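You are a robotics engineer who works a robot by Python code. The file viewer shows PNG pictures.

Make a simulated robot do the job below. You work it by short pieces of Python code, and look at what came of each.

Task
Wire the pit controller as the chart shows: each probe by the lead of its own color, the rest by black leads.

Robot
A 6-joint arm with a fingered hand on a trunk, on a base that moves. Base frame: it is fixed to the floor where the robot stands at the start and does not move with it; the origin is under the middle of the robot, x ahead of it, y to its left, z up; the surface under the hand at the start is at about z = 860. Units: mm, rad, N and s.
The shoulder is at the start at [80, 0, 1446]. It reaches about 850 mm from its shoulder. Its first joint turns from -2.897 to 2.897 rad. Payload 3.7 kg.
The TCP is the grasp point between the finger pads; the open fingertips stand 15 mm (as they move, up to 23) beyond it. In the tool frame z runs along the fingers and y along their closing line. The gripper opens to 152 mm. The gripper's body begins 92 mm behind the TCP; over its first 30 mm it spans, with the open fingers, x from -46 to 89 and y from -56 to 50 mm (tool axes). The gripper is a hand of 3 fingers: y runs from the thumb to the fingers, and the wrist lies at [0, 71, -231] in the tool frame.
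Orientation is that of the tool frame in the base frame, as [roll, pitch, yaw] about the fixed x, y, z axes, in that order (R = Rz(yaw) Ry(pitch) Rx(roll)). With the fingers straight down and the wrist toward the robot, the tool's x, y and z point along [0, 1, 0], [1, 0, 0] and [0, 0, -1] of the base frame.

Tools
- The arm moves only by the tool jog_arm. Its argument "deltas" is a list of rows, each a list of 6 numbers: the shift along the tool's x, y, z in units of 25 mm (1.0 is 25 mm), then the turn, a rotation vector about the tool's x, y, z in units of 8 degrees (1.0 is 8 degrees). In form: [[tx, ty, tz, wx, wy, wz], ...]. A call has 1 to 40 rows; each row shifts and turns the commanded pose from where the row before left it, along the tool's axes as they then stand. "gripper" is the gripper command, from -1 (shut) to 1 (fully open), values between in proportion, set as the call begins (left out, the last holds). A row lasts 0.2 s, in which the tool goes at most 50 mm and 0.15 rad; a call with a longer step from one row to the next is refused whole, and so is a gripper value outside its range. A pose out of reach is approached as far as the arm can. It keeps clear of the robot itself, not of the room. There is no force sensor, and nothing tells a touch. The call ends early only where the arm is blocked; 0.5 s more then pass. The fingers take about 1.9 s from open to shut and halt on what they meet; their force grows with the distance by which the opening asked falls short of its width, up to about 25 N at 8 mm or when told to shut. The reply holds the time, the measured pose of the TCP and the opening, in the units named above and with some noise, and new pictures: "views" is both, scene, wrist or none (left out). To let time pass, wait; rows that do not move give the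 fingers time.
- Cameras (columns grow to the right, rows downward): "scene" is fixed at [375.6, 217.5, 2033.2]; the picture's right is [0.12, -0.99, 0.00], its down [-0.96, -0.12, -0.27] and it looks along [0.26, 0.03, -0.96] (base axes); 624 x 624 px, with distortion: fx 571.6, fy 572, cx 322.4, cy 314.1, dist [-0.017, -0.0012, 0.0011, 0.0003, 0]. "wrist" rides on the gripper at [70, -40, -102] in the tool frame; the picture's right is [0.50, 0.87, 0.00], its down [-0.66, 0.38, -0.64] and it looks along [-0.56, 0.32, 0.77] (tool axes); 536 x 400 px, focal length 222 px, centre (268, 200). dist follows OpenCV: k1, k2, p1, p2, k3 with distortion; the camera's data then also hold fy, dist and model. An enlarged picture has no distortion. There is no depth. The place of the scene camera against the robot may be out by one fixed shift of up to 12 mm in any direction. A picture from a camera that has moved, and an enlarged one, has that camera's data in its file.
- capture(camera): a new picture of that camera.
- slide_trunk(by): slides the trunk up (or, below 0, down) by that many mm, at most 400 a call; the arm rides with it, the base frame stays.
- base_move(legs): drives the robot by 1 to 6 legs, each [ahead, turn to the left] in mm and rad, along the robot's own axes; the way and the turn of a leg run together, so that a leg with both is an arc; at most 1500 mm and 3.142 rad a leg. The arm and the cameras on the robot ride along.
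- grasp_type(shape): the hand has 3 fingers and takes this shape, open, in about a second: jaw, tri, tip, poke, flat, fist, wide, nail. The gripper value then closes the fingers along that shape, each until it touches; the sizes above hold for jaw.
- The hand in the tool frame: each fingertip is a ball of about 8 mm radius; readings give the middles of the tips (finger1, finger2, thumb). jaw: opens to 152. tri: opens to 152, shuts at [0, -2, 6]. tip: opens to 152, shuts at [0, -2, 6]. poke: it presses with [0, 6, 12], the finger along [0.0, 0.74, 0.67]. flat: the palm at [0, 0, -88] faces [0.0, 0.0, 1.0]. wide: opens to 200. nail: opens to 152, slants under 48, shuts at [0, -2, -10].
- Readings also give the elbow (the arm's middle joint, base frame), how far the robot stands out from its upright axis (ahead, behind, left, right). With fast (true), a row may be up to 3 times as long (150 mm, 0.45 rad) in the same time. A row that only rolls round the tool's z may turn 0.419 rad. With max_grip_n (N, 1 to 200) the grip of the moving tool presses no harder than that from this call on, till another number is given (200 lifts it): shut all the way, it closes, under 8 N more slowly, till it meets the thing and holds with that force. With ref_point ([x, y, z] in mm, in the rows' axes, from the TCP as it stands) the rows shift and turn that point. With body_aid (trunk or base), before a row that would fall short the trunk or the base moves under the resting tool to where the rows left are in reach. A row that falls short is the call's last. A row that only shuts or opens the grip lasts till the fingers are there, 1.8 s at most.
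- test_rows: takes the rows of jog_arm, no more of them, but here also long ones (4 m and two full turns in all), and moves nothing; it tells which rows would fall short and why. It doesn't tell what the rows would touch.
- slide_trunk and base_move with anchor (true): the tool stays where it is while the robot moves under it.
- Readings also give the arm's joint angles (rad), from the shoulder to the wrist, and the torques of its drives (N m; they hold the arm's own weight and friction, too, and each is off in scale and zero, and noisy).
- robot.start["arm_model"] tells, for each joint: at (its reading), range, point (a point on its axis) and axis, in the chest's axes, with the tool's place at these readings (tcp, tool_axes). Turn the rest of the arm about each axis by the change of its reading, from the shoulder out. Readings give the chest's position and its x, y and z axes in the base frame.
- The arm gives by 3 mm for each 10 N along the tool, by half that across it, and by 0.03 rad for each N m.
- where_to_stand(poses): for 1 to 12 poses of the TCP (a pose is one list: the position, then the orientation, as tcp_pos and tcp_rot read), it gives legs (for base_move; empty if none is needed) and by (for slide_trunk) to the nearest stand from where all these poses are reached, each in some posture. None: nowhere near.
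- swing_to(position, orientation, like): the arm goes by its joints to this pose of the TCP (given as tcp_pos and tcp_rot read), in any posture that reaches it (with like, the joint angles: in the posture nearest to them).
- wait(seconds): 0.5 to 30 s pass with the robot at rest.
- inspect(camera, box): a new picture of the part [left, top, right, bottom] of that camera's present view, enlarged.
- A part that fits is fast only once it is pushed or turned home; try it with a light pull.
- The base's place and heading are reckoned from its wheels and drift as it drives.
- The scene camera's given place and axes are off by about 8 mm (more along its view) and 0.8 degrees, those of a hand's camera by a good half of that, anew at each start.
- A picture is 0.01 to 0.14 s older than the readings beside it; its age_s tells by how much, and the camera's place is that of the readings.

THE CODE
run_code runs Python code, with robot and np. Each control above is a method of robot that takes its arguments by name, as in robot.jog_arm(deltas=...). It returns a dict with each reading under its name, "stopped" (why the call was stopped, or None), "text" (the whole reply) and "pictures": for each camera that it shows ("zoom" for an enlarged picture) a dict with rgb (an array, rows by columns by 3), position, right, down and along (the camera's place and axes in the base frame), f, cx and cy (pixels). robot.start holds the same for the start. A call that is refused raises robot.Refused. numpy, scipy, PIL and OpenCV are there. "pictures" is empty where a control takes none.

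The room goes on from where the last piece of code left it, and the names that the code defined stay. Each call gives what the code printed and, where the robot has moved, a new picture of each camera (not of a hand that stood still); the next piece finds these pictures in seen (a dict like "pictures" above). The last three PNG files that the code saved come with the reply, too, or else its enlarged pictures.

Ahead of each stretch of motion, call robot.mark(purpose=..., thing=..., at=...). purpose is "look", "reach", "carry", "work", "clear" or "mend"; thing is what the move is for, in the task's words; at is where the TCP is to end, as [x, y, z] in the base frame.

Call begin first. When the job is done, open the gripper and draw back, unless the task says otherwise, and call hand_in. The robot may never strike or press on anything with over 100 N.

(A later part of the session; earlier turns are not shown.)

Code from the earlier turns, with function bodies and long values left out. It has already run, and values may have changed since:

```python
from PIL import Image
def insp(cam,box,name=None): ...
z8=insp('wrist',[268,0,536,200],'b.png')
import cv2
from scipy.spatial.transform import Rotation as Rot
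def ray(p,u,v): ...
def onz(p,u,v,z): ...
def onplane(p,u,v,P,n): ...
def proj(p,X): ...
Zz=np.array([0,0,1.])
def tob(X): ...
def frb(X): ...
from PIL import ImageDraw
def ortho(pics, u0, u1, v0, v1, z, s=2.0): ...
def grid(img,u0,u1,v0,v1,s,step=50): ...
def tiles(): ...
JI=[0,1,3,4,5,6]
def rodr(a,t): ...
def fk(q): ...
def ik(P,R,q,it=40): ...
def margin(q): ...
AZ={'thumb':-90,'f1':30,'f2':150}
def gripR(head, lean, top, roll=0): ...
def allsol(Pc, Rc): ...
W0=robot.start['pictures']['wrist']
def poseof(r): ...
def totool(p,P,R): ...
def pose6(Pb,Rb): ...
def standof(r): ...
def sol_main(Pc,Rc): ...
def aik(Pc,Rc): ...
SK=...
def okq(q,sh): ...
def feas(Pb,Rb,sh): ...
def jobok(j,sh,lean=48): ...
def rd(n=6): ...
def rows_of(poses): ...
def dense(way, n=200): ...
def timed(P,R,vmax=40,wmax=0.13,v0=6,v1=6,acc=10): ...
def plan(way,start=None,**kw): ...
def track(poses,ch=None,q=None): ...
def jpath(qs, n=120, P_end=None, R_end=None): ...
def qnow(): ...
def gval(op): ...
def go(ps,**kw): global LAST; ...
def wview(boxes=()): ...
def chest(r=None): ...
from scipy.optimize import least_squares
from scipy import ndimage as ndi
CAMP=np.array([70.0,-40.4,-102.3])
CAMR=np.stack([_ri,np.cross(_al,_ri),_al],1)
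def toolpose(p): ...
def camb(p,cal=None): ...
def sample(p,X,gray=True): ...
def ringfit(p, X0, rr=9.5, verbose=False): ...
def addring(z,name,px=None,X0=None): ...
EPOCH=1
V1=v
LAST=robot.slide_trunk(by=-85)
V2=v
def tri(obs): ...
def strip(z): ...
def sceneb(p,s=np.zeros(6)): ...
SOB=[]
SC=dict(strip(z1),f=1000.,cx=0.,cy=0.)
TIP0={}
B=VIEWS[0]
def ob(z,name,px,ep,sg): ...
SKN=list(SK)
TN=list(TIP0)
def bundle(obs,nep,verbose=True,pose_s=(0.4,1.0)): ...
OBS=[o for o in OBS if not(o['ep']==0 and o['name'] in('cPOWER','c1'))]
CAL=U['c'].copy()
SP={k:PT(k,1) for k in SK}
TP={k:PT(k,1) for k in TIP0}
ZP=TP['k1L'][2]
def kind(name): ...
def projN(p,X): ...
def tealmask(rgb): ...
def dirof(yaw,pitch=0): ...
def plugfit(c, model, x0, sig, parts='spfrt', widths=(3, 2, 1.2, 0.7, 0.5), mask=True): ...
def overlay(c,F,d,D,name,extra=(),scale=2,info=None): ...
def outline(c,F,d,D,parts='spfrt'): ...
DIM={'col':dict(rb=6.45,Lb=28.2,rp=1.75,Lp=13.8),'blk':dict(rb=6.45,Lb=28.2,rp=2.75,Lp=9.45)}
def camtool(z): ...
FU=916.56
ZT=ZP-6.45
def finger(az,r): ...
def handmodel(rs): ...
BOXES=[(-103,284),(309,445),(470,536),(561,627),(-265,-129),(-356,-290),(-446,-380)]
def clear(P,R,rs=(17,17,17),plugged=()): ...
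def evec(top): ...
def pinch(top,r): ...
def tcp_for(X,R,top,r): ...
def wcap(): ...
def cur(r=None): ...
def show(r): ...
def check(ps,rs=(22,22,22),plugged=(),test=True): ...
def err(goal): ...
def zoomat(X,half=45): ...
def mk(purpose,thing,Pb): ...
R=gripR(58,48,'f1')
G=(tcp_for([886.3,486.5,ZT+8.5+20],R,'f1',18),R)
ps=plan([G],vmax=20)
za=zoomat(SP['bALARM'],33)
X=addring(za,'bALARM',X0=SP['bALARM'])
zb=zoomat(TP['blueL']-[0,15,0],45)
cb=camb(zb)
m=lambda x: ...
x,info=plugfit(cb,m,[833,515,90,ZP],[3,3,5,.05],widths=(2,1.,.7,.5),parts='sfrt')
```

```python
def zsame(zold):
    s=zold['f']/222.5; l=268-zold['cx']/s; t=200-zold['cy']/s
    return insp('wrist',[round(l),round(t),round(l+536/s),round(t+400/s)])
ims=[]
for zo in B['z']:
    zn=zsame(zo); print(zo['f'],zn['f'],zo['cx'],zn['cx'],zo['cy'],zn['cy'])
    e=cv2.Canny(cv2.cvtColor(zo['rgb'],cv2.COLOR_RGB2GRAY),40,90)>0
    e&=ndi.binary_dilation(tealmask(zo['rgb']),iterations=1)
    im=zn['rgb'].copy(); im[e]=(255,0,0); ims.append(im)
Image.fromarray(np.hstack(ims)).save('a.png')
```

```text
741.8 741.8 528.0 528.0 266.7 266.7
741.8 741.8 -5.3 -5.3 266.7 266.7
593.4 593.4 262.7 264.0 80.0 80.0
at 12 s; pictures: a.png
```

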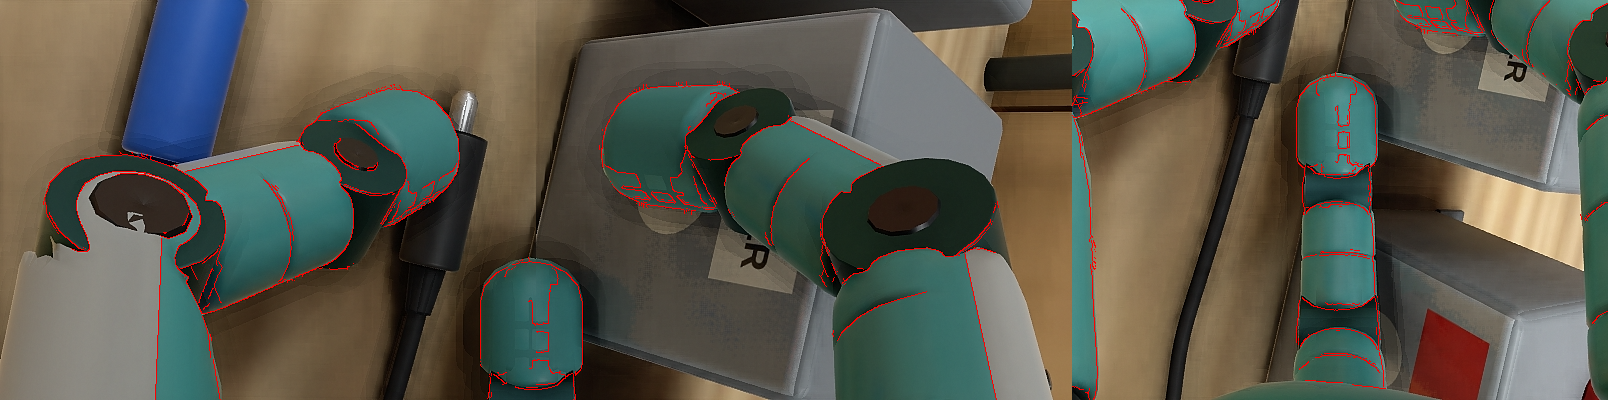

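```python
zf=insp('wrist',[228,190,348,320]); Image.fromarray(zf['rgb']).resize((1072,800),Image.BICUBIC).save('a.png')
P,R=cur(); S,L=handmodel((24,23.1,24.3)); X=P+S[:,:3]@R.T
for l,x in zip(L,X):
    if l.startswith('f2'): print(l,x)
c=camb(zf)
overlay(c,None,None,None,'b.png',extra=[x for l,x in zip(L,X) if l in('f20','f23','f27')]+[[FU,447,ZT+z] for z in (0,20,40,60,82)]+[[FU,472,ZT+z] for z in (0,20,40,60,82)])
```

```text
f20 [899.35 475.67 878.53]
f21 [900.3  468.94 879.83]
f22 [901.26 462.22 881.13]
f23 [902.22 455.5  882.43]
f24 [901.14 447.89 886.35]
f25 [900.07 440.28 890.28]
f26 [898.99 432.67 894.2 ]
f27 [897.92 425.06 898.13]
f28 [891.74 421.2  906.52]
f29 [885.56 417.34 914.92]
f210 [879.38 413.49 923.32]
f211 [873.2  409.63 931.72]
f2b [864.62 402.32 944.42]
at 12 s; pictures: a.png, b.png
```

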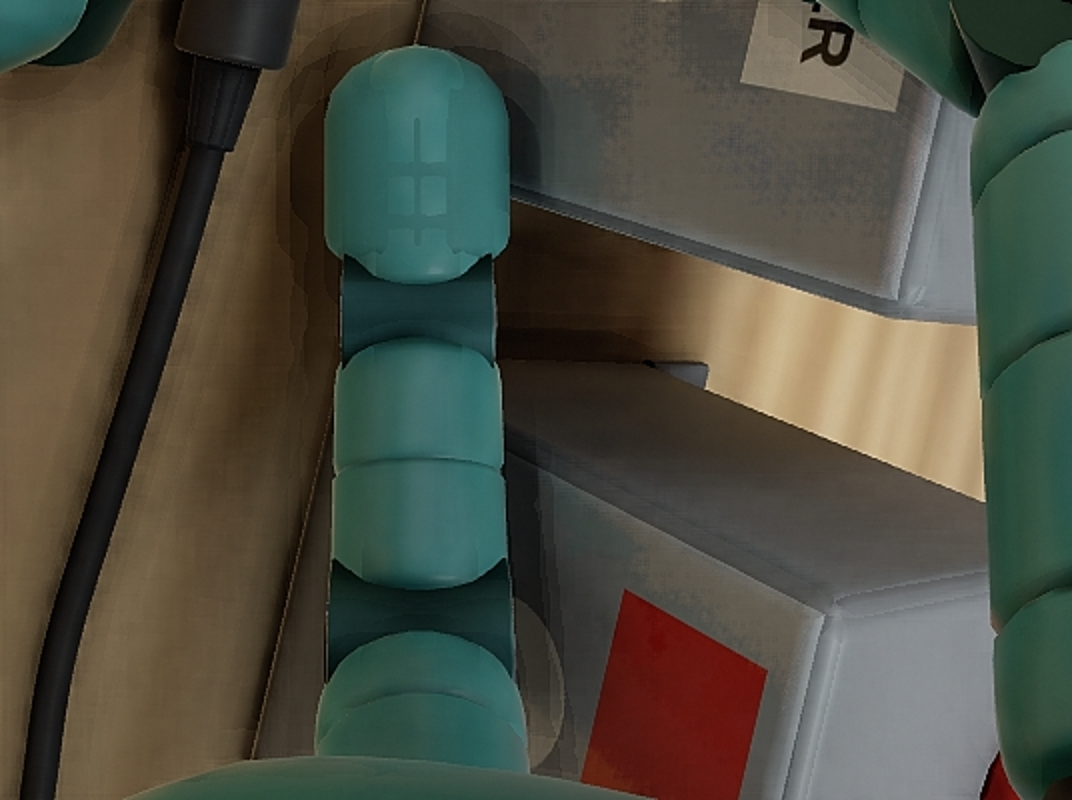

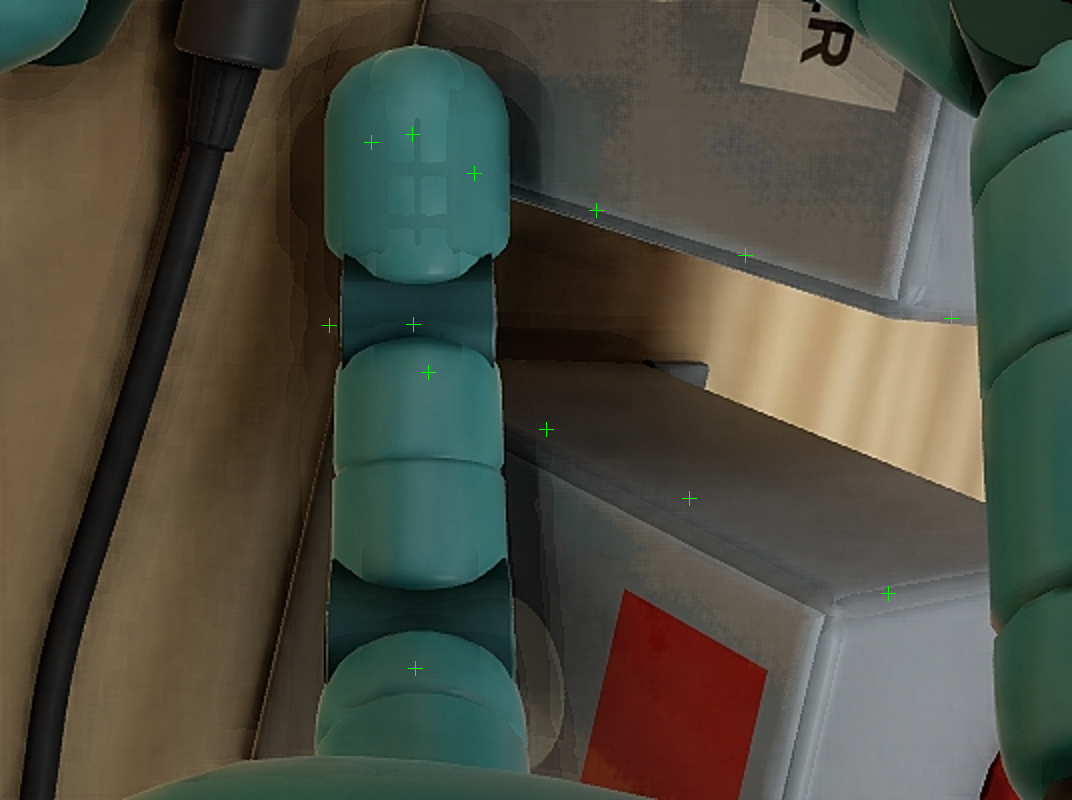

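```python
LOG=[]
def go(ps,**kw):
    global LAST
    rows=rows_of(ps)
    for i in range(0,len(rows),40):
        LAST=robot.jog_arm(deltas=rows[i:i+40],**kw)
        if LAST['stopped']: print(LAST['text']); break
    show(LAST); P,R=cur()
    print('  err',P-ps[-1][0],'mrad',Rot.from_matrix(R@ps[-1][1].T).as_rotvec()*1000,'tau',np.array(LAST['joint torques'])[JI])
    LOG.append(dict(start=ps[0],goal=ps[-1],got=(P,R),q=qnow(),tau=np.array(LAST['joint torques'])[JI])); return LAST
R=gripR(57,48,'f1'); G=(tcp_for([886.0,486,ZT+8.5+0.5],R,'f1',18),R)
ps=plan([G],vmax=8,v0=4,v1=2,acc=3)
if check(ps,(24,24,24)):
    mk('reach','left plug of the rearmost black lead',G[0]); go(ps)
    z=zoomat([886.7,490,ZP+5]); c=camb(z)
    m=lambda x:(np.array([x[0],x[1],x[3]]),dirof(x[2]),DIM['blk'])
    x,info=plugfit(c,m,[886.9,507.5,90.3,ZP],[3,3,5,.05],widths=(2,1.,.7,.5)); print(x,info['n'],info['inl']); overlay(c,*m(x),'a.png')
    za=zoomat(SP['bALARM'],33); X=addring(za,'bALARM',X0=SP['bALARM']+[0,2,0]); print(X-SP['bALARM'])
```

```text
rows 4 clear {'table': (-1.7, 'f20'), 'box': (2.7, 'f24'), 'probe': (41.7, 'f27'), 'chart': (91.8, 'wrist')} margin [2.52 1.61 0.96 2.14 0.3  2.83] max dq 0.03 nan 0 elbow min z 1090 qend [-0.34  0.56  1.    0.72 -1.63  0.13]
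every row is in reach
t 13.8 P [884.57 486.51 880.96] open 31.3 r [23.9, 21.2, 21.1] tz [6.9, 6.7, 4.8] q [-0.337, 0.555, 0.0, 1.03, 0.728, -1.653, 0.143] stopped None
  err [-2.36 -0.79  9.25] mrad [ 9.18 -3.22  3.13] tau [ 4.23  8.06  1.12 -2.73  0.97  0.88]
[888.35 505.66  89.4  858.52] 54 48
bALARM [916.56 595.62 893.11] r 9.24 inl 120 [273.22 191.19]
[ 0.    1.23 -0.18]
at 14 s; pictures: scene, wrist, a.png
```

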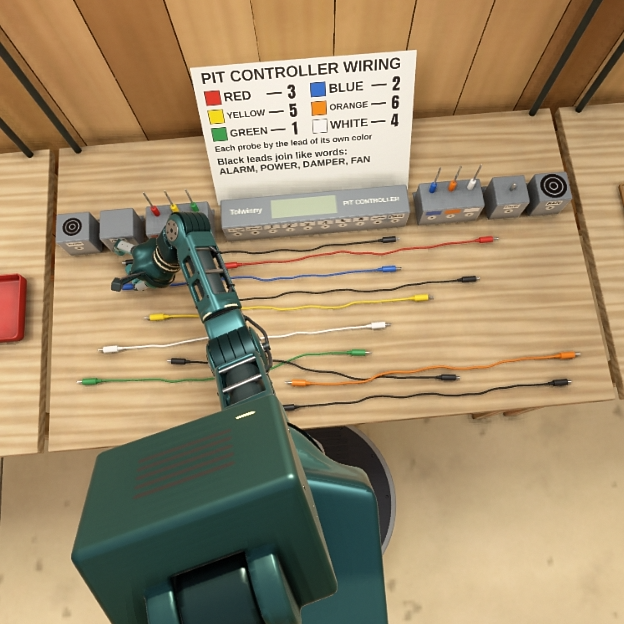

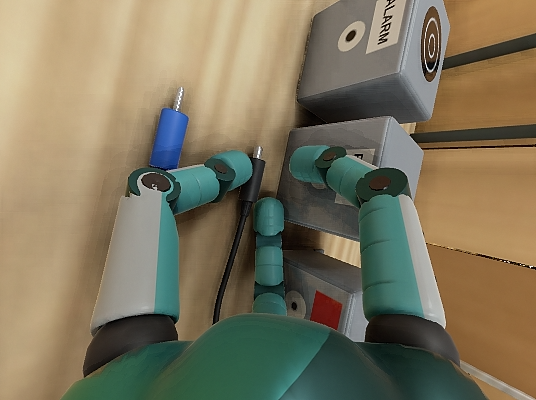

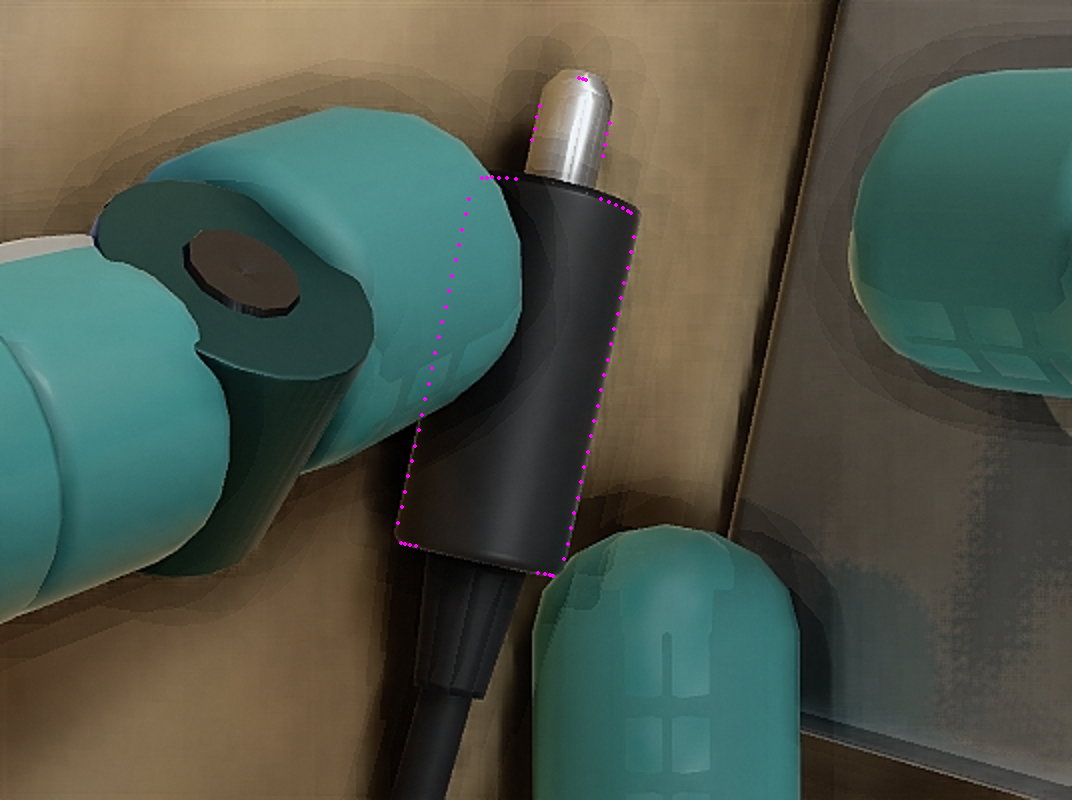

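```python
print(LAST['text'])
P,R=cur(); print([P+R@np.array(t) for t in LAST['fingertips']])
zb=zoomat([832,510,ZP],45); 
D28={'col':dict(rb=6.5,Lb=28,rp=1.75,Lp=14),'blk':dict(rb=6.5,Lb=28,rp=2.75,Lp=9.5)}
for zz,k,x0 in ((z,'blk',[888,505.6,89.4]),(zb,'col',[833,514,89]),(V2['z'][2],'col',[833,514,89]),(V2['z'][0],'blk',[887,505.6,90]),(V1['z'][1],'blk',[887,505.6,90])):
    c=camb(zz); m=lambda x:(np.array([x[0],x[1],x[3]]),dirof(x[2]),D28[k])
    x,info=plugfit(c,m,x0+[ZP+1],[5,5,5,8],widths=(1.5,1.,.7,.5),parts='sfrt'); print(k,x,info['n'],info['inl'],info['sd'],'cam z',c['position'][2])
    if zz is zb: overlay(c,*m(x),'a.png')
insp('scene',[90,200,194,304],'b.png'); insp('wrist',[110,110,310,260],'c.png')
def wrench(q,dtau):
    p,r,pts,axs=fk(q); J=np.cross(axs,p-pts)/1000
    return chest()[1]@np.linalg.lstsq(J,-dtau,rcond=None)[0]
print(wrench(qnow(),np.array(LAST['joint torques'])[JI]-np.array([0.19,15.69,5.61,0.75,0.66,-0.38])))
```

```text
clock: 13.8
tcp_pos: [749.2, 675.1, 880.9]
tcp_rot: [2.627, -0.71, 1.946]
opening: 31.3
shape: jaw
fingertips: [[20.9, 11.6, 6.9], [-18.6, 10.2, 6.7], [0.1, -21.1, 4.8]]
joint angles: [-0.337, 0.555, 0.0, 1.03, 0.728, -1.653, 0.143]
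joint torques: [4.23, 8.06, -0.21, 1.12, -2.73, 0.97, 0.88]
elbow: [538.2, 379.8, 1088.5]
joints allow a turn about the tool's z of: [2.618, -3.142]
trunk travel left (down, up): [-722.0, 118.0]
robot x, y, heading: [276.7, 250.2, 0.208]
stands out: [581.0, 268.0, 348.0, 304.0]
chest position: [276.0, 251.0, 1361.6]
chest axes: [[0.9781, 0.2083, 0.0038], [-0.2083, 0.9781, 0.0006], [-0.0036, -0.0014, 1.0]]
[array([895.56, 504.37, 894.36]), array([898.48, 474.81, 868.29]), array([867.27, 493.67, 870.04])]
blk [886.22 505.51  89.84 861.12] 48 47 [0.29 0.07 0.35 0.35] cam z 980.0200030820326
col [831.57 513.8   88.9  860.67] 62 60 [0.13 0.12 0.22 0.4 ] cam z 980.0200030820326
col [833.07 513.56  88.78 858.86] 67 64 [0.17 0.14 0.22 0.5 ] cam z 1034.8389970693327
blk [886.94 505.49  90.1  858.51] 61 60 [0.36 0.13 0.28 0.55] cam z 1034.8389970693327
blk [886.42 505.82  89.84 859.6 ] 67 65 [0.31 0.1  0.26 0.7 ] cam z 1119.8395439379324
[-5.14  5.19 16.22]
at 14 s; pictures: a.png, b.png, c.png
```

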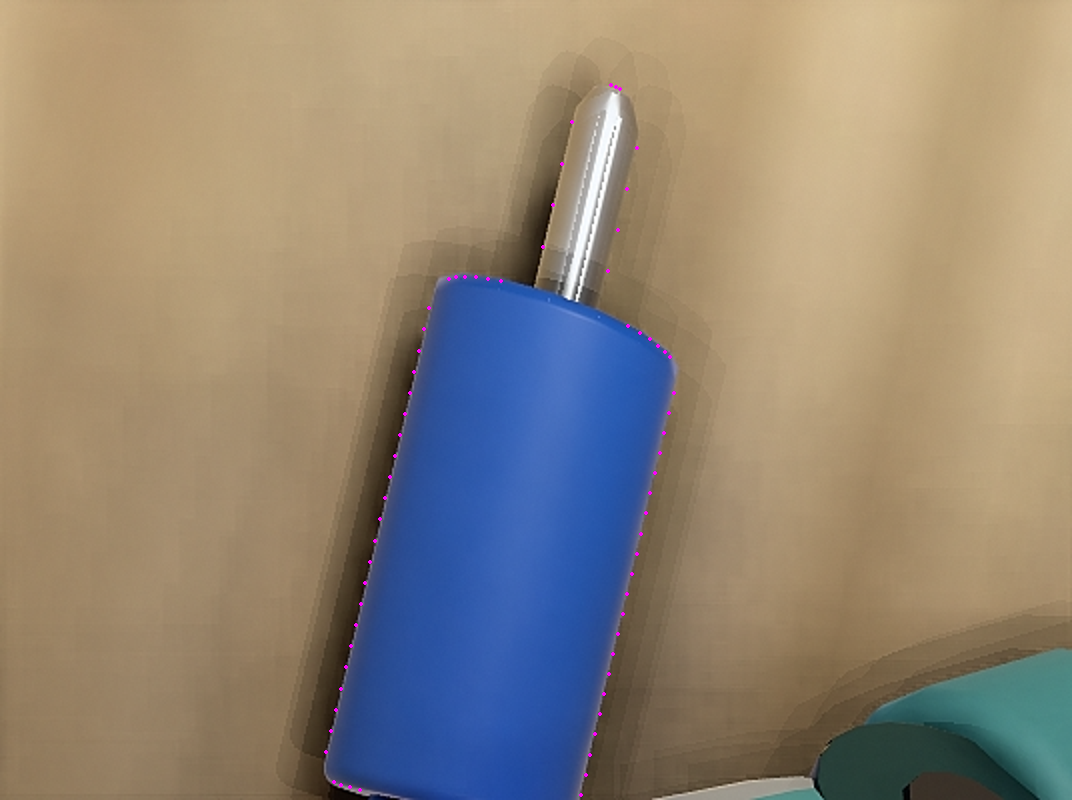

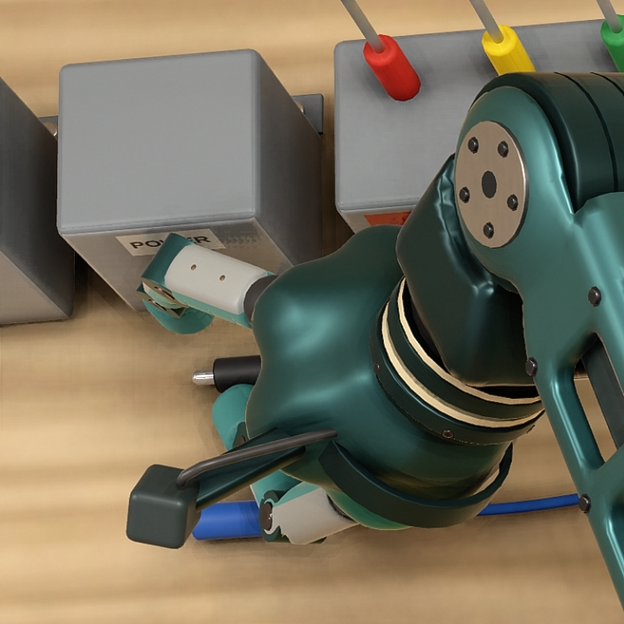

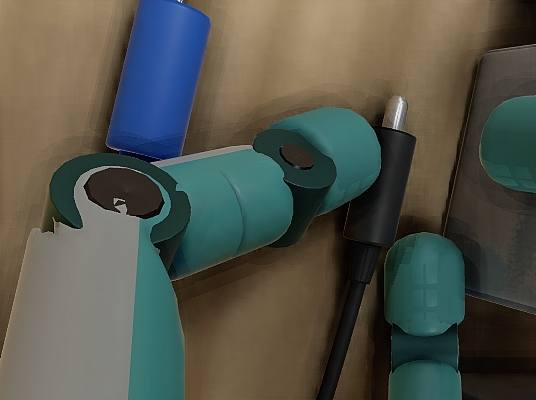

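```python
P,R=cur(); S,L=handmodel((23.9,21.2,21.1)); X=P+S[:,:3]@R.T
for l,x in zip(L,X):
    if l.startswith('thumb'):
        vv=np.clip(x[1],485.8,513.8); print(l,x,'to blue axis',round(np.linalg.norm(x-[831.6,vv,860.8]),1))
for l,x in zip(L,X):
    if l.startswith('f2') or l in('palm','neck','neck2','wrist'): print(l,x)
za=zoomat(SP['bALARM'],33); ca=camb(za)
for fu in (910,913,916.5): print(fu,ringfit(ca,onplane(ca,273,191,np.array([fu,0,0]),np.array([1.,0,0]))))
zr=zoomat(SP['bred'],33); cr=camb(zr); Image.fromarray(zr['rgb']).save('a.png')
for fu in (910,913,916.5):
    print(fu,ringfit(cr,onplane(cr,*proj(cr,SP['bred']),np.array([fu,0,0]),np.array([1.,0,0]))))
```

```text
thumb0 [867.77 494.35 869.18] to blue axis 37.1
thumb1 [862.39 491.41 871.69] to blue axis 32.7
thumb2 [857.02 488.46 874.21] to blue axis 28.7
thumb3 [851.64 485.51 876.72] to blue axis 25.6
thumb4 [844.24 482.13 879.4 ] to blue axis 22.8
thumb5 [836.83 478.75 882.08] to blue axis 23.0
thumb6 [829.42 475.36 884.76] to blue axis 26.2
thumb7 [822.01 471.98 887.44] to blue axis 31.5
thumb8 [820.88 464.59 895.81] to blue axis 42.3
thumb9 [819.75 457.19 904.17] to blue axis 53.3
thumb10 [818.63 449.8  912.53] to blue axis 64.3
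thumb11 [817.5  442.41 920.89] to blue axis 75.4
f20 [898.54 474.47 869.06]
f21 [899.47 467.74 870.18]
f22 [900.41 461.02 871.3 ]
f23 [901.35 454.29 872.42]
f24 [900.28 446.6  876.12]
f25 [899.2  438.91 879.83]
f26 [898.13 431.21 883.54]
f27 [897.05 423.52 887.25]
f28 [890.82 419.44 895.62]
f29 [884.58 415.35 904.  ]
f210 [878.34 411.27 912.37]
f211 [872.1  407.19 920.75]
f2b [863.38 399.65 933.38]
palm [835.09 409.59 961.79]
neck [835.35 385.9  989.23]
neck2 [ 843.67  355.5  1025.78]
wrist [ 855.42  327.24 1060.42]
910 (array([910. , 589.3, 897.9]), np.float64(8.73240263610136), np.int64(120))
913 (array([913.  , 592.19, 895.71]), np.float64(8.964736882731318), np.int64(120))
916.5 (array([916.5 , 595.56, 893.16]), np.float64(9.238202429648704), np.int64(120))
910 (array([910.  , 420.87, 898.03]), np.float64(8.725983051892799), np.int64(71))
913 (array([913.  , 419.27, 895.85]), np.float64(8.95660983461214), np.int64(71))
916.5 (array([916.5, 417.4, 893.3]), np.float64(9.226250152365198), np.int64(70))
at 14 s; pictures: a.png
```

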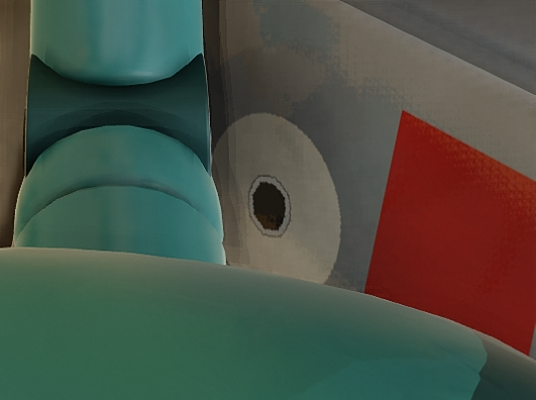

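```python
q=qnow(); p,r,pts,axs=fk(q); Rc=chest()[1]
J=np.hstack([np.cross(axs,p-pts)/1000,axs]); dt=np.array(LAST['joint torques'])[JI]-np.array([0.0,15.7,5.7,0.78,0.66,-0.38])
w=np.linalg.solve(J,-dt); F=Rc@w[:3]; M=Rc@w[3:]; print(F,M, 'closest point',P+np.cross(F,M)/(F@F)*1000)
for l in ('thumb0','thumb4','thumb7','f20','f24','f27','f2b','palm','cam','wrist'):
    x=Rc.T@(X[L.index(l)]-P)+p; Jp=np.cross(axs,x-pts)/1000
    W=np.array([1/.5,1/.7,1/.5,1/.2,1/.2,1/.15]); f=np.linalg.lstsq(Jp*W[:,None],-dt*W,rcond=None)[0]
    print(l,Rc@f,(Jp@f+dt))
insp('wrist',[110,130,200,200],'a.png'); insp('wrist',[190,130,280,200],'b.png'); insp('scene',[112,252,172,312],'c.png')
```

```text
[-3.25  6.18 16.01] [-0.21  0.59  0.3 ] closest point [859.77 478.74 879.  ]
thumb0 [-4.98  5.1  15.96] [ 0.33 -0.6  -0.06  0.2   0.08  0.05]
thumb4 [-4.55  5.99 16.59] [ 0.25 -0.34 -0.11  0.28  0.07  0.4 ]
thumb7 [-4.02  6.71 16.9 ] [ 0.29 -0.22 -0.26  0.31  0.07  0.77]
f20 [-6.6   4.55 16.96] [ 0.06 -0.52  0.28 -0.13 -0.01 -0.21]
f24 [-7.62  5.31 18.4 ] [-0.41 -0.16  0.53 -0.3  -0.08 -0.12]
f27 [-8.17  6.49 19.35] [-0.92  0.15  0.69 -0.47 -0.08  0.02]
f2b [-7.6   9.04 20.69] [-1.55  0.9   0.79 -0.74 -0.02  0.55]
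palm [-8.02  8.05 22.24] [-1.04  1.    0.75 -0.63 -0.25  0.92]
cam [-6.9   5.04 19.19] [ 0.22 -0.65 -0.28  0.22 -0.58  0.83]
wrist [-5.8   7.47 18.04] [ 0.03 -0.05  0.07 -3.52  0.32  1.25]
at 14 s; pictures: a.png, b.png, c.png
```

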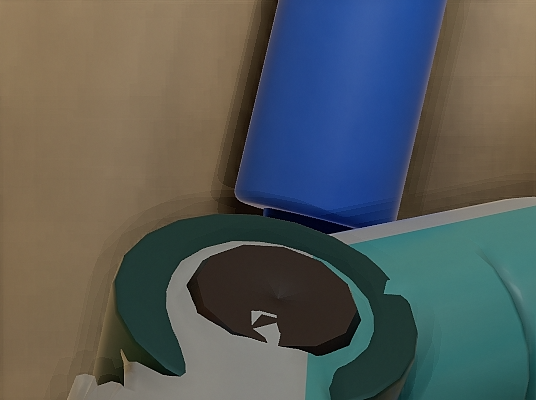

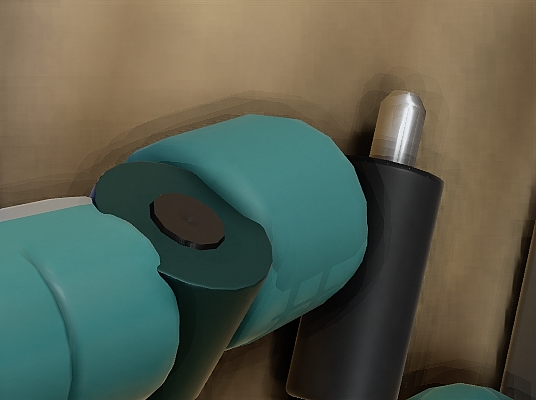

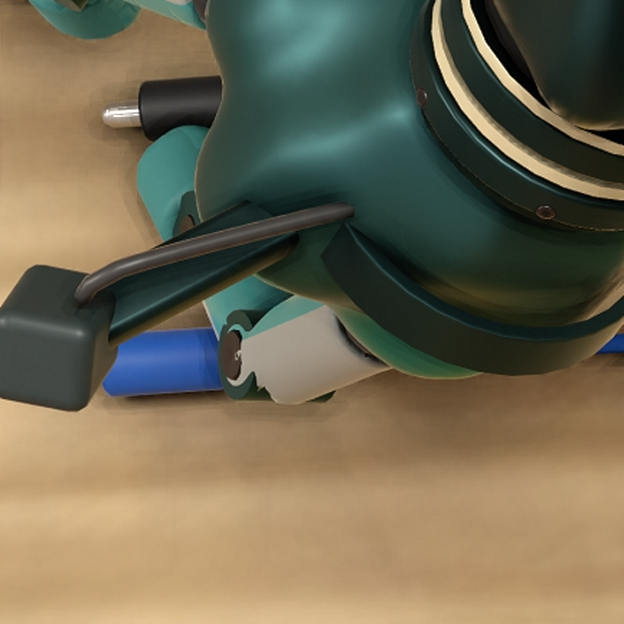

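```python
P,R=cur(); Pc=LOG[-1]['goal'][0]+np.array([0,0,0]); Rc_=LOG[-1]['goal'][1]   # where the arm was told to be
Rg=gripR(84,48,'f1'); G=(tcp_for([832.5,491.5,854.5+8+24],Rg,'f1',18),Rg)
ZP=860.5; ZT=854.0
ps=plan([(Pc+[-8,0,26],Rc_),G],start=(Pc,Rc_),vmax=20,v0=8)
if check(ps,(24,24,24)):
    mk('mend','left plug of the blue lead',G[0]); go(ps)
    z=zoomat([832,500,ZP]); c=camb(z); m=lambda x:(np.array([x[0],x[1],x[3]]),dirof(x[2]),D28['col'])
    x,info=plugfit(c,m,[832,514,89,ZP],[3,3,5,3],widths=(3,2,1.,.7,.5),parts='sfrt'); print(x,info['n'],info['inl']); overlay(c,*m(x),'a.png')
```

```text
rows 7 clear {'table': (-3.7, 'f20'), 'box': (2.7, 'f24'), 'probe': (33.0, 'wrist'), 'chart': (74.1, 'wrist')} margin [2.52 1.51 0.87 2.14 0.07 2.77] max dq 0.11 nan 0 elbow min z 1083 qend [-0.35  0.66  0.91  0.64 -1.93 -0.23]
every row is in reach
t 16.5 P [836.18 490.52 895.61] open 30.7 r [23.9, 24.0, 25.0] tz [6.9, 6.0, 6.3] q [-0.34, 0.644, 0.0, 0.935, 0.637, -1.944, -0.23] stopped None
  err [ 3.51 -2.54 -1.6 ] mrad [ 3.2  -2.21 -2.29] tau [ 0.09 14.6   4.67  0.71 -0.23 -0.24]
[831.49 516.55  88.76 860.5 ] 43 43
at 17 s; pictures: scene, wrist, a.png
```

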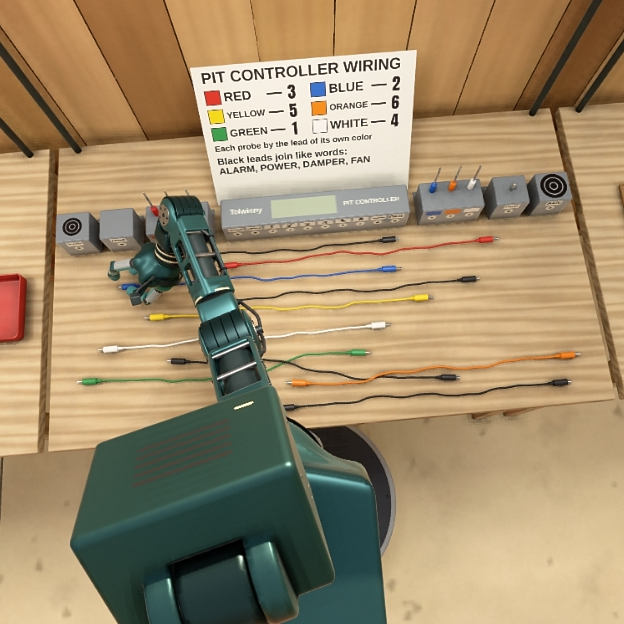

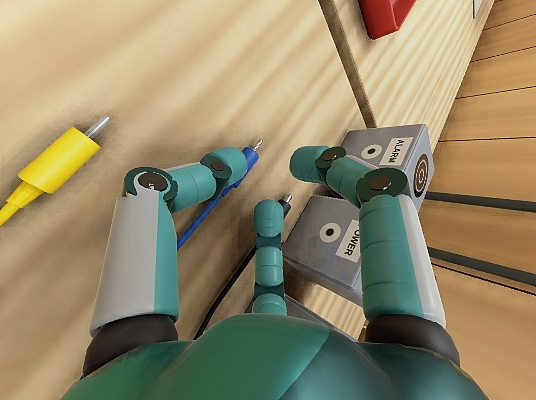

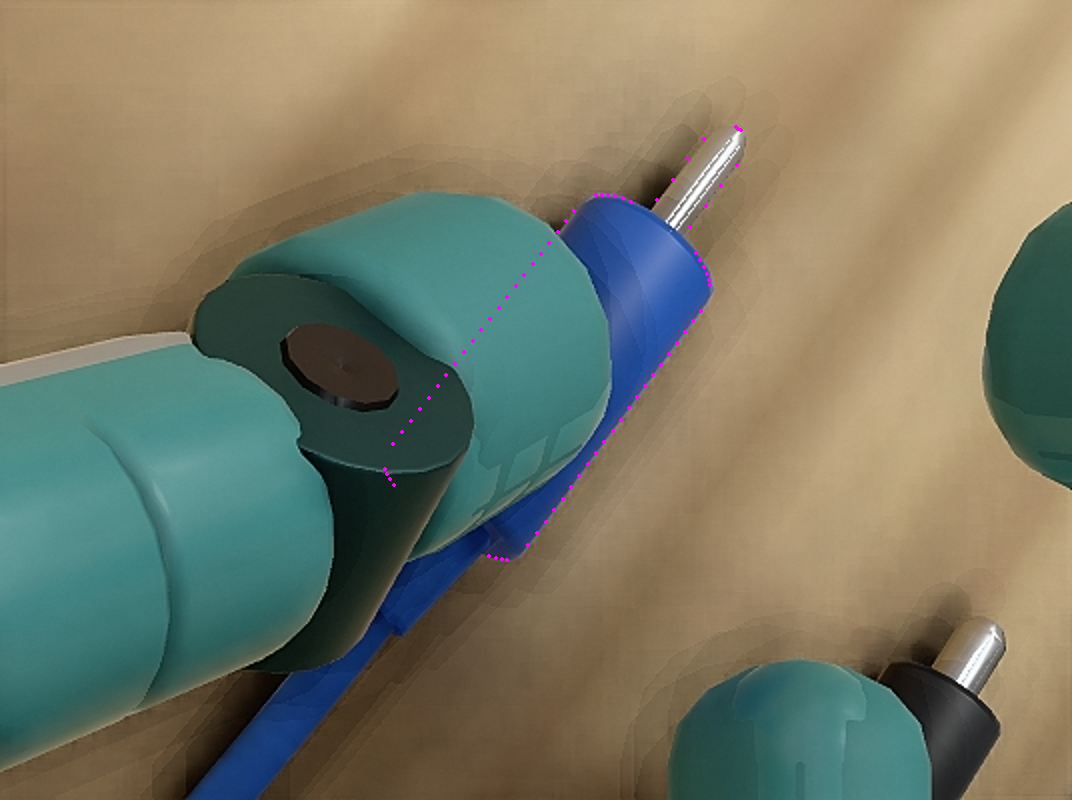

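```python
def ringobs(name,half=33,show=None,off=(0,0,0),minin=60):
    z=zoomat(SP[name],half); c=camb(z); best=None
    for dv in (0,-2.5,2.5):
        for dz in (0,-2.5,2.5):
            try: X,rr,inl=ringfit(c,SP[name]+off+np.array([0,dv,dz]),9.25)
            except Exception: continue
            if abs(rr-9.25)<.6 and (best is None or inl>best[2]): best=(X,rr,inl)
            if best and best[2]>100: break
        if best and best[2]>100: break
    if best is None: print(name,'no ring'); return None
    X,rr,inl=best; print(name,'off',X-SP[name],'r',round(rr,3),'inl',inl)
    if inl>=minin: OBS.append(dict(z=strip(z),name=name,px=proj(c,X),ep=EPOCH,rr=rr/np.dot(X-c['position'],c['along'])))
    if show: overlay(c,None,None,None,show,extra=[X])
    return X
for k in ('bALARM','bPOWER'): ringobs(k)
zy=zoomat(TP['yelL']-[0,20,0],60); cy=camb(zy); m=lambda x:(np.array([x[0],x[1],x[3]]),dirof(x[2]),D28['col'])
x,info=plugfit(cy,m,[760,457,89,ZP],[3,3,5,5],widths=(3,2,1.,.7,.5),parts='sfrt'); print('yel',x,info['n'],info['inl']); overlay(cy,*m(x),'a.png')
ob(z,'blueL',proj(c,np.array([831.49,516.55,860.5])+14*dirof(88.76)),1,1.5); ob(zy,'yelL',proj(cy,m(x)[0]+14*m(x)[1]),1,1.5)
OB2=[o for o in OBS if np.linalg.norm(o['z']['position']-zb['position'])>1]
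U,PT,TOEP=bundle(OB2,1,pose_s=(0.7,1.5))
print(PT('bALARM',1),PT('k1L',1),PT('blueL',1))
```

```text
bALARM off [0.   3.89 0.3 ] r 9.209 inl 120
bPOWER off [0.   3.36 0.16] r 9.202 inl 120
yel [758.91 457.54  89.18 860.69] 67 65
s [  3.56  -0.21 -20.19   2.84   1.37  19.22] +- [6.14 5.13 4.23 4.43 5.42 3.  ]
c [ 0.44 -3.29 -4.98 -3.32  5.02  2.38] +- [1.58 1.4  1.76 2.26 2.12 2.56]
e [-2.43 -4.51  1.01] +- [2.27 2.22 2.78]
face [-4.47 -1.57 -1.15 -5.44] +- [2.45 3.48 2.56 2.75]
pv [[-0.15  0.1   0.52 -0.21 -0.68 -0.4 ]
 [ 0.13 -0.1  -0.04  0.48  0.01 -0.17]
 [-0.03 -0.11 -0.2  -0.39 -0.11  0.39]
 [-0.02  0.12 -0.34  0.28 -0.05 -0.36]
 [-0.24  0.66  0.56 -0.25  0.1   0.29]
 [ 0.3  -0.68 -0.38 -0.16  0.05 -0.22]]
scene rms 0.26031975131321444
[('redR', [0.6, 2.6])]
[911.42 594.37 895.85] [881.68 515.48 861.56] [828.69 527.99 861.56]
at 17 s; pictures: a.png
```

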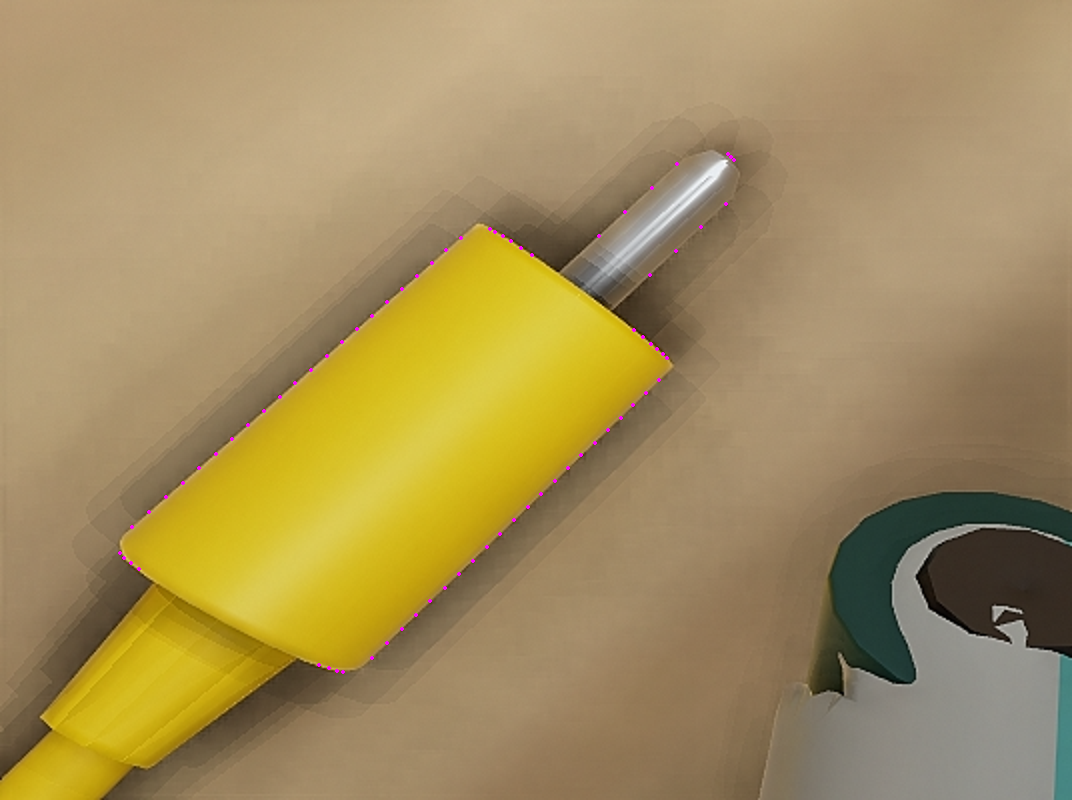

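```python
CAL_old=CAL.copy(); CAL=U['c'].copy()
def tipsover(z,tips):
    c=camb(z); P,R=toolpose(z); im=overlay(c,None,None,None,None,extra=[P+R@np.array(t) for t in tips],scale=1); dr=ImageDraw.Draw(im)
    for t in tips:
        X=P+R@np.array(t); q=proj(c,X); rr=8*c['f']/((X-c['position'])@c['along']); dr.ellipse([q[0]-rr,q[1]-rr,q[0]+rr,q[1]+rr],outline=(255,255,0))
    return np.array(im)
Image.fromarray(np.hstack([tipsover(zz,B['r']['fingertips']) for zz in B['z']])).save('a.png')
Image.fromarray(np.hstack([tipsover(zz,robot.start['fingertips']) for zz in (W0,z8)])).resize((1608,600),Image.BICUBIC).save('b.png')
for w1,w2 in ((8.7,10.2),(10,11.5)):
  out={}
  for zz,nm,px,az,w in [(B['z'][0],'th dist',(356,153),-90,w1),(B['z'][0],'th kn',(140,203),-90,w2),(B['z'][1],'f1 dist',(200,121),30,-w1),(B['z'][1],'f1 kn',(367,209),30,-w2),(W0,'th dist open',(111,122),-90,w1),(W0,'th kn open',(98,176),-90,w2),(z8,'f1 dist open',(309,244),30,-w1),(z8,'f1 kn open',(343,353),30,-w2)]:
    a=np.radians(az); er=np.array([np.cos(a),np.sin(a),0]); et=np.array([-np.sin(a),np.cos(a),0])
    X=onplane(camtool(zz),*px,w*et,et); out[nm]=np.array([X@er,X[2]])
  print(out)
  n=np.linalg.norm
  print([n(out[a]-out[b]) for a,b in (('th dist','th kn'),('f1 dist','f1 kn'),('th dist open','th kn open'),('f1 dist open','f1 kn open'))],[n(out[a]-t) for a,t in (('th dist',(24.3,6.4)),('f1 dist',(24.6,6.2)),('th dist open',(83.6,5.9)),('f1 dist open',(84.6,5.6)))])
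```

```text
{'th dist': array([ 36.32, -13.86]), 'th kn': array([ 56.2 , -42.26]), 'f1 dist': array([38.81, -6.85]), 'f1 kn': array([ 51.27, -40.21]), 'th dist open': array([ 81.65, -16.74]), 'th kn open': array([ 69.72, -49.15]), 'f1 dist open': array([ 78.93, -13.42]), 'f1 kn open': array([ 67.15, -47.88])}
[np.float64(34.667173683352054), np.float64(35.611894667151965), np.float64(34.53005086098543), np.float64(36.427693833287584)] [np.float64(23.558991323822507), np.float64(19.29601894962219), np.float64(22.724587819778137), np.float64(19.841880573319305)]
{'th dist': array([ 36.47, -15.83]), 'th kn': array([ 55.93, -43.67]), 'f1 dist': array([38.82, -8.88]), 'f1 kn': array([ 51.02, -41.6 ]), 'th dist open': array([ 80.85, -18.65]), 'th kn open': array([ 69.16, -50.4 ]), 'f1 dist open': array([ 78.13, -15.31]), 'f1 kn open': array([ 66.57, -49.11])}
[np.float64(33.96135205355769), np.float64(34.92074349906275), np.float64(33.8362645535832), np.float64(35.72327057836195)] [np.float64(25.34502176455599), np.float64(20.726773517850585), np.float64(24.700827495503432), np.float64(21.88984538240022)]
at 17 s; pictures: a.png, b.png
```

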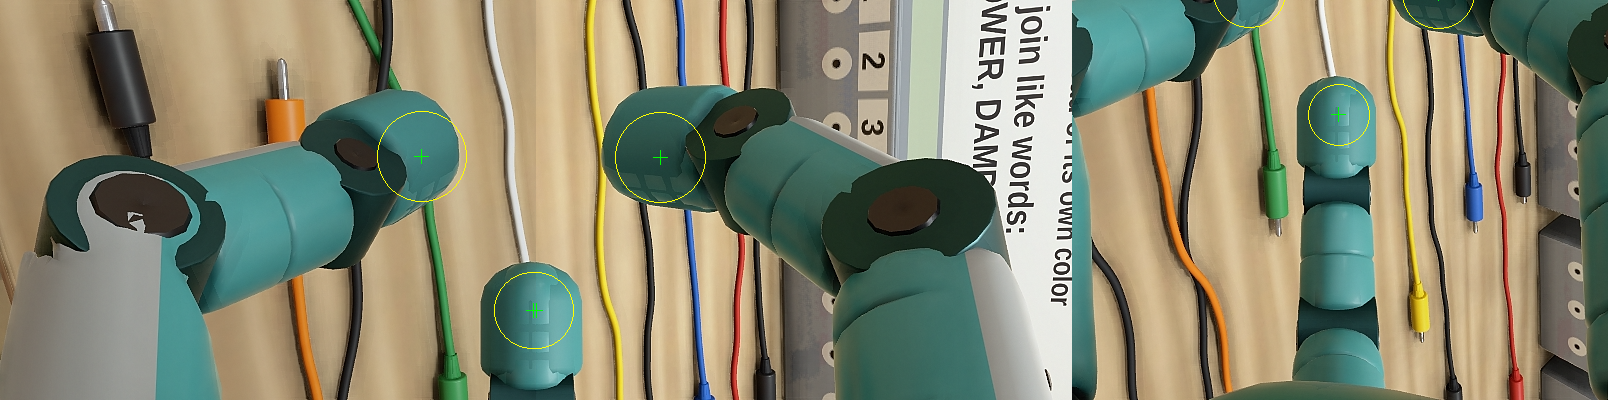

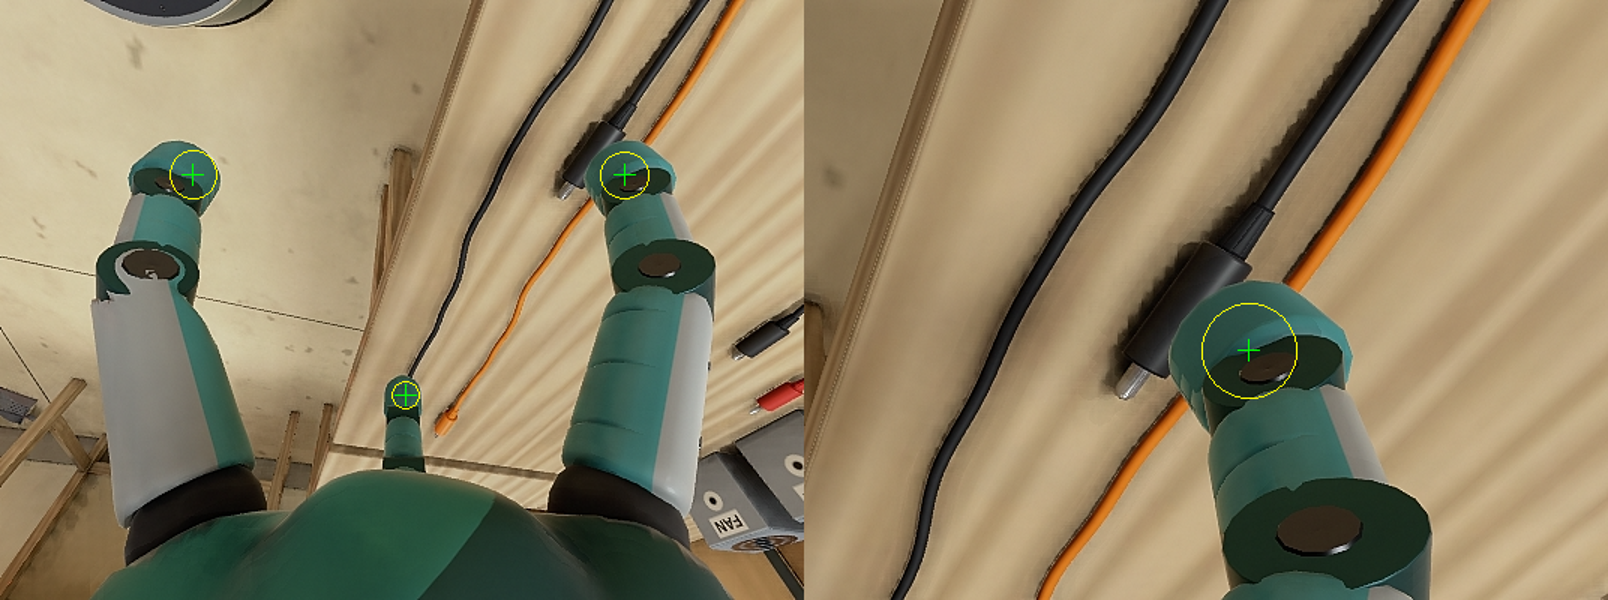

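```python
FOB=[ # picture, az, cap side, distal cap px, knuckle cap px, sigma px, tip reading (r,z)
 (B['z'][0],-90,1,(356,153),(140,203),1.5,(24.3,6.4)),(B['z'][1],30,-1,(200,121),(367,209),1.5,(24.6,6.2)),
 (W0,-90,1,(111,122),(98,176),0.7,(83.6,5.9)),(z8,30,-1,(309,244),(343,353),1.2,(84.6,5.6))]
F2L=[(strip(zf),px) for px in ((417.5/2,180/2),(419/2,310/2),(419/2,460/2),(420.5/2,620/2))]
def fingres(cal,g):
    Rm=CAMR@Rot.from_rotvec(cal[3:]/1000).as_matrix(); pm=CAMP+cal[:3]
    w1,w2,Ld,Lm=np.array([9,10.2,21,34.5])+g[:4]; r=[g[0]/1.0,g[1]/1.0,g[2]/5,g[3]/5]; kn=[]
    for i,(zz,az,sd,pd,pk,sg,tip) in enumerate(FOB):
        h=g[4+4*i:8+4*i]; a=np.radians(az); er=np.array([np.cos(a),np.sin(a),0]); et=np.array([-np.sin(a),np.cos(a),0])
        t=np.array(tip)+h[:2]; a1=[0.5,0.8,-0.25,-0.3][i]+h[2]/20; a2=[0.6,0.35,-0.35,-0.35][i]+h[3]/30
        dj=t+Ld*np.array([np.sin(a1),-np.cos(a1)]); k=dj+Lm*np.array([np.sin(a2),-np.cos(a2)]); kn.append(k)
        for X,w,px in ((dj,w1,pd),(k,w2,pk)):
            D=Rm.T@(X[0]*er+X[1]*Zz+sd*w*et-pm); r+=list((np.array([zz['cx'],zz['cy']])+zz['f']*D[:2]/D[2]-px)/sg)
        r+=list(h[:2]/0.5)
    b=np.array([34,-92])+g[20:22]; r+=list(g[20:22]/4); r+=[(np.linalg.norm(k-b)-55-g[22])/0.3 for k in kn]
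    et=np.array([-0.5,-np.sqrt(3)/2,0])
    for zz,px in F2L:
        d=Rm@np.array([(px[0]-zz['cx'])/zz['f'],(px[1]-zz['cy'])/zz['f'],1]); r.append((pm+d*145)@et/0.3)
    return np.array(r)
def bundle(obs,nep,verbose=True,pose_s=(0.7,1.5),extra=None):
    keys=sorted({tuple(np.round(o['z']['position'],1)) for o in obs}); vi=[keys.index(tuple(np.round(o['z']['position'],1))) for o in obs]
    tps=[toolpose(o['z']) for o in obs]
    def un(x):
        i=0;out={}
        for k,n in (('s',6),('c',6),('e',3*nep),('face',4),('sk',20),('tp',40),('g',23),('rr',1),('pv',6*len(keys))):
            out[k]=x[i:i+n];i+=n
        return out
    SK0={k:v for k,v in SK.items()}
    def pt(U,name):
        if name in SK:
            v=SK[name]+U['sk'][SKN.index(name)]; return np.array([919.6+U['face'][0]+U['face'][1]*(v-100)/1000,v,897+U['face'][2]])
        j=TN.index(name); return TIP0[name]+np.r_[U['tp'][2*j:2*j+2],U['face'][3]]
    def toep(U,X,ep):
        if ep==0: return X
        e=U['e'][3*ep-3:3*ep]; c=np.array([900,100,0.]); return rodr(Zz,e[2]/1000)@(X-c)+c+np.r_[e[:2],0]
    def res(x,split=False):
        U=un(x); sc=sceneb(SC,U['s'])
        r1=[(proj(sc,pt(U,k))-px)/(0.15 if k in SK else 0.5) for k,px in SOB]
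        Rm=CAMR@Rot.from_rotvec(U['c'][3:]/1000).as_matrix(); pm=CAMP+U['c'][:3]
        r2=[];r3=[]
        for o,(P,R),j in zip(obs,tps,vi):
            pv=U['pv'][6*j:6*j+6]; R=R+np.cross(pv[3:]/1000,R.T).T; D=(R@Rm).T@(toep(U,pt(U,o['name']),o['ep'])-P-pv[:3]-R@pm)
            r2.append((np.array([o['z']['cx'],o['z']['cy']])+o['z']['f']*D[:2]/D[2]-o['px'])/o.get('sg',0.5))
            if 'rr' in o: r3.append((o['rr']*D[2]-9.2-U['rr'][0])/0.03)
        pr=np.r_[U['s'][:3]/10,U['s'][3:]/10,U['c'][:3]/3,U['c'][3:]/6,U['e']/30,U['rr'],(U['pv'].reshape(-1,6)/np.repeat(pose_s,3)).ravel()]
        if split: return r1,r2
        return np.r_[np.ravel(r1),np.ravel(r2),r3,pr,fingres(U['c'],U['g']),extra(U) if extra else []]
    s=least_squares(res,np.zeros(100+3*nep+6*len(keys)),loss='soft_l1',f_scale=2)
    U=un(s.x); sd=un(np.sqrt(np.diag(np.linalg.inv(s.jac.T@s.jac))))
    if verbose:
        for k in ('s','c','e','face','rr'): print(k,U[k],'+-',sd[k])
        print('g',U['g'][:4],U['g'][20:],'fing',fingres(U['c'],U['g']))
        print('pv max',np.abs(U['pv'].reshape(-1,6)).max(0))
        r1,r2=res(s.x,True); print([(o['name'],np.round(r,1).tolist()) for o,r in zip(obs,r2) if np.abs(r).max()>2])
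    return U,(lambda name,ep:toep(U,pt(U,name),ep)),(lambda X,ep:toep(U,X,ep))
OBS=OB2
U,PT,TOEP=bundle(OBS,1)
print(PT('bALARM',1),PT('k1L',1),PT('blueL',1))
```

```text
s [  4.34  -1.63 -20.82   4.37   1.1   18.41] +- [6.12 4.86 4.06 4.15 5.41 2.3 ]
c [ 1.49 -2.15 -5.19 -3.72  4.36  3.28] +- [0.75 0.49 1.41 2.06 1.89 1.51]
e [-2.52 -3.69  1.26] +- [1.83 2.01 2.69]
face [-4.21 -0.08  0.08 -4.15] +- [2.35 2.68 1.61 1.8 ]
rr [-0.1] +- [0.06]
g [-0.24 -0.05  0.3   0.78] [ 3.23 -1.3  -0.17] fing [-0.24 -0.05  0.06  0.16  0.28 -0.34 -0.    0.34  0.41 -0.76 -0.04 -0.26  0.09 -0.22 -0.45  0.4   0.08 -0.25 -0.01  0.59 -0.02 -0.15  0.27  0.98 -0.06 -0.73  0.09  0.38
  0.81 -0.32  0.52 -0.63  0.5  -0.39  0.14 -0.24 -0.06 -0.41]
pv max [0.36 0.84 0.52 0.35 0.66 0.35]
[('redR', [0.6, 2.6])]
[912.2  594.65 897.08] [882.36 515.83 862.85] [829.43 528.39 862.85]
at 17 s; pictures: none, as the robot has not moved
```

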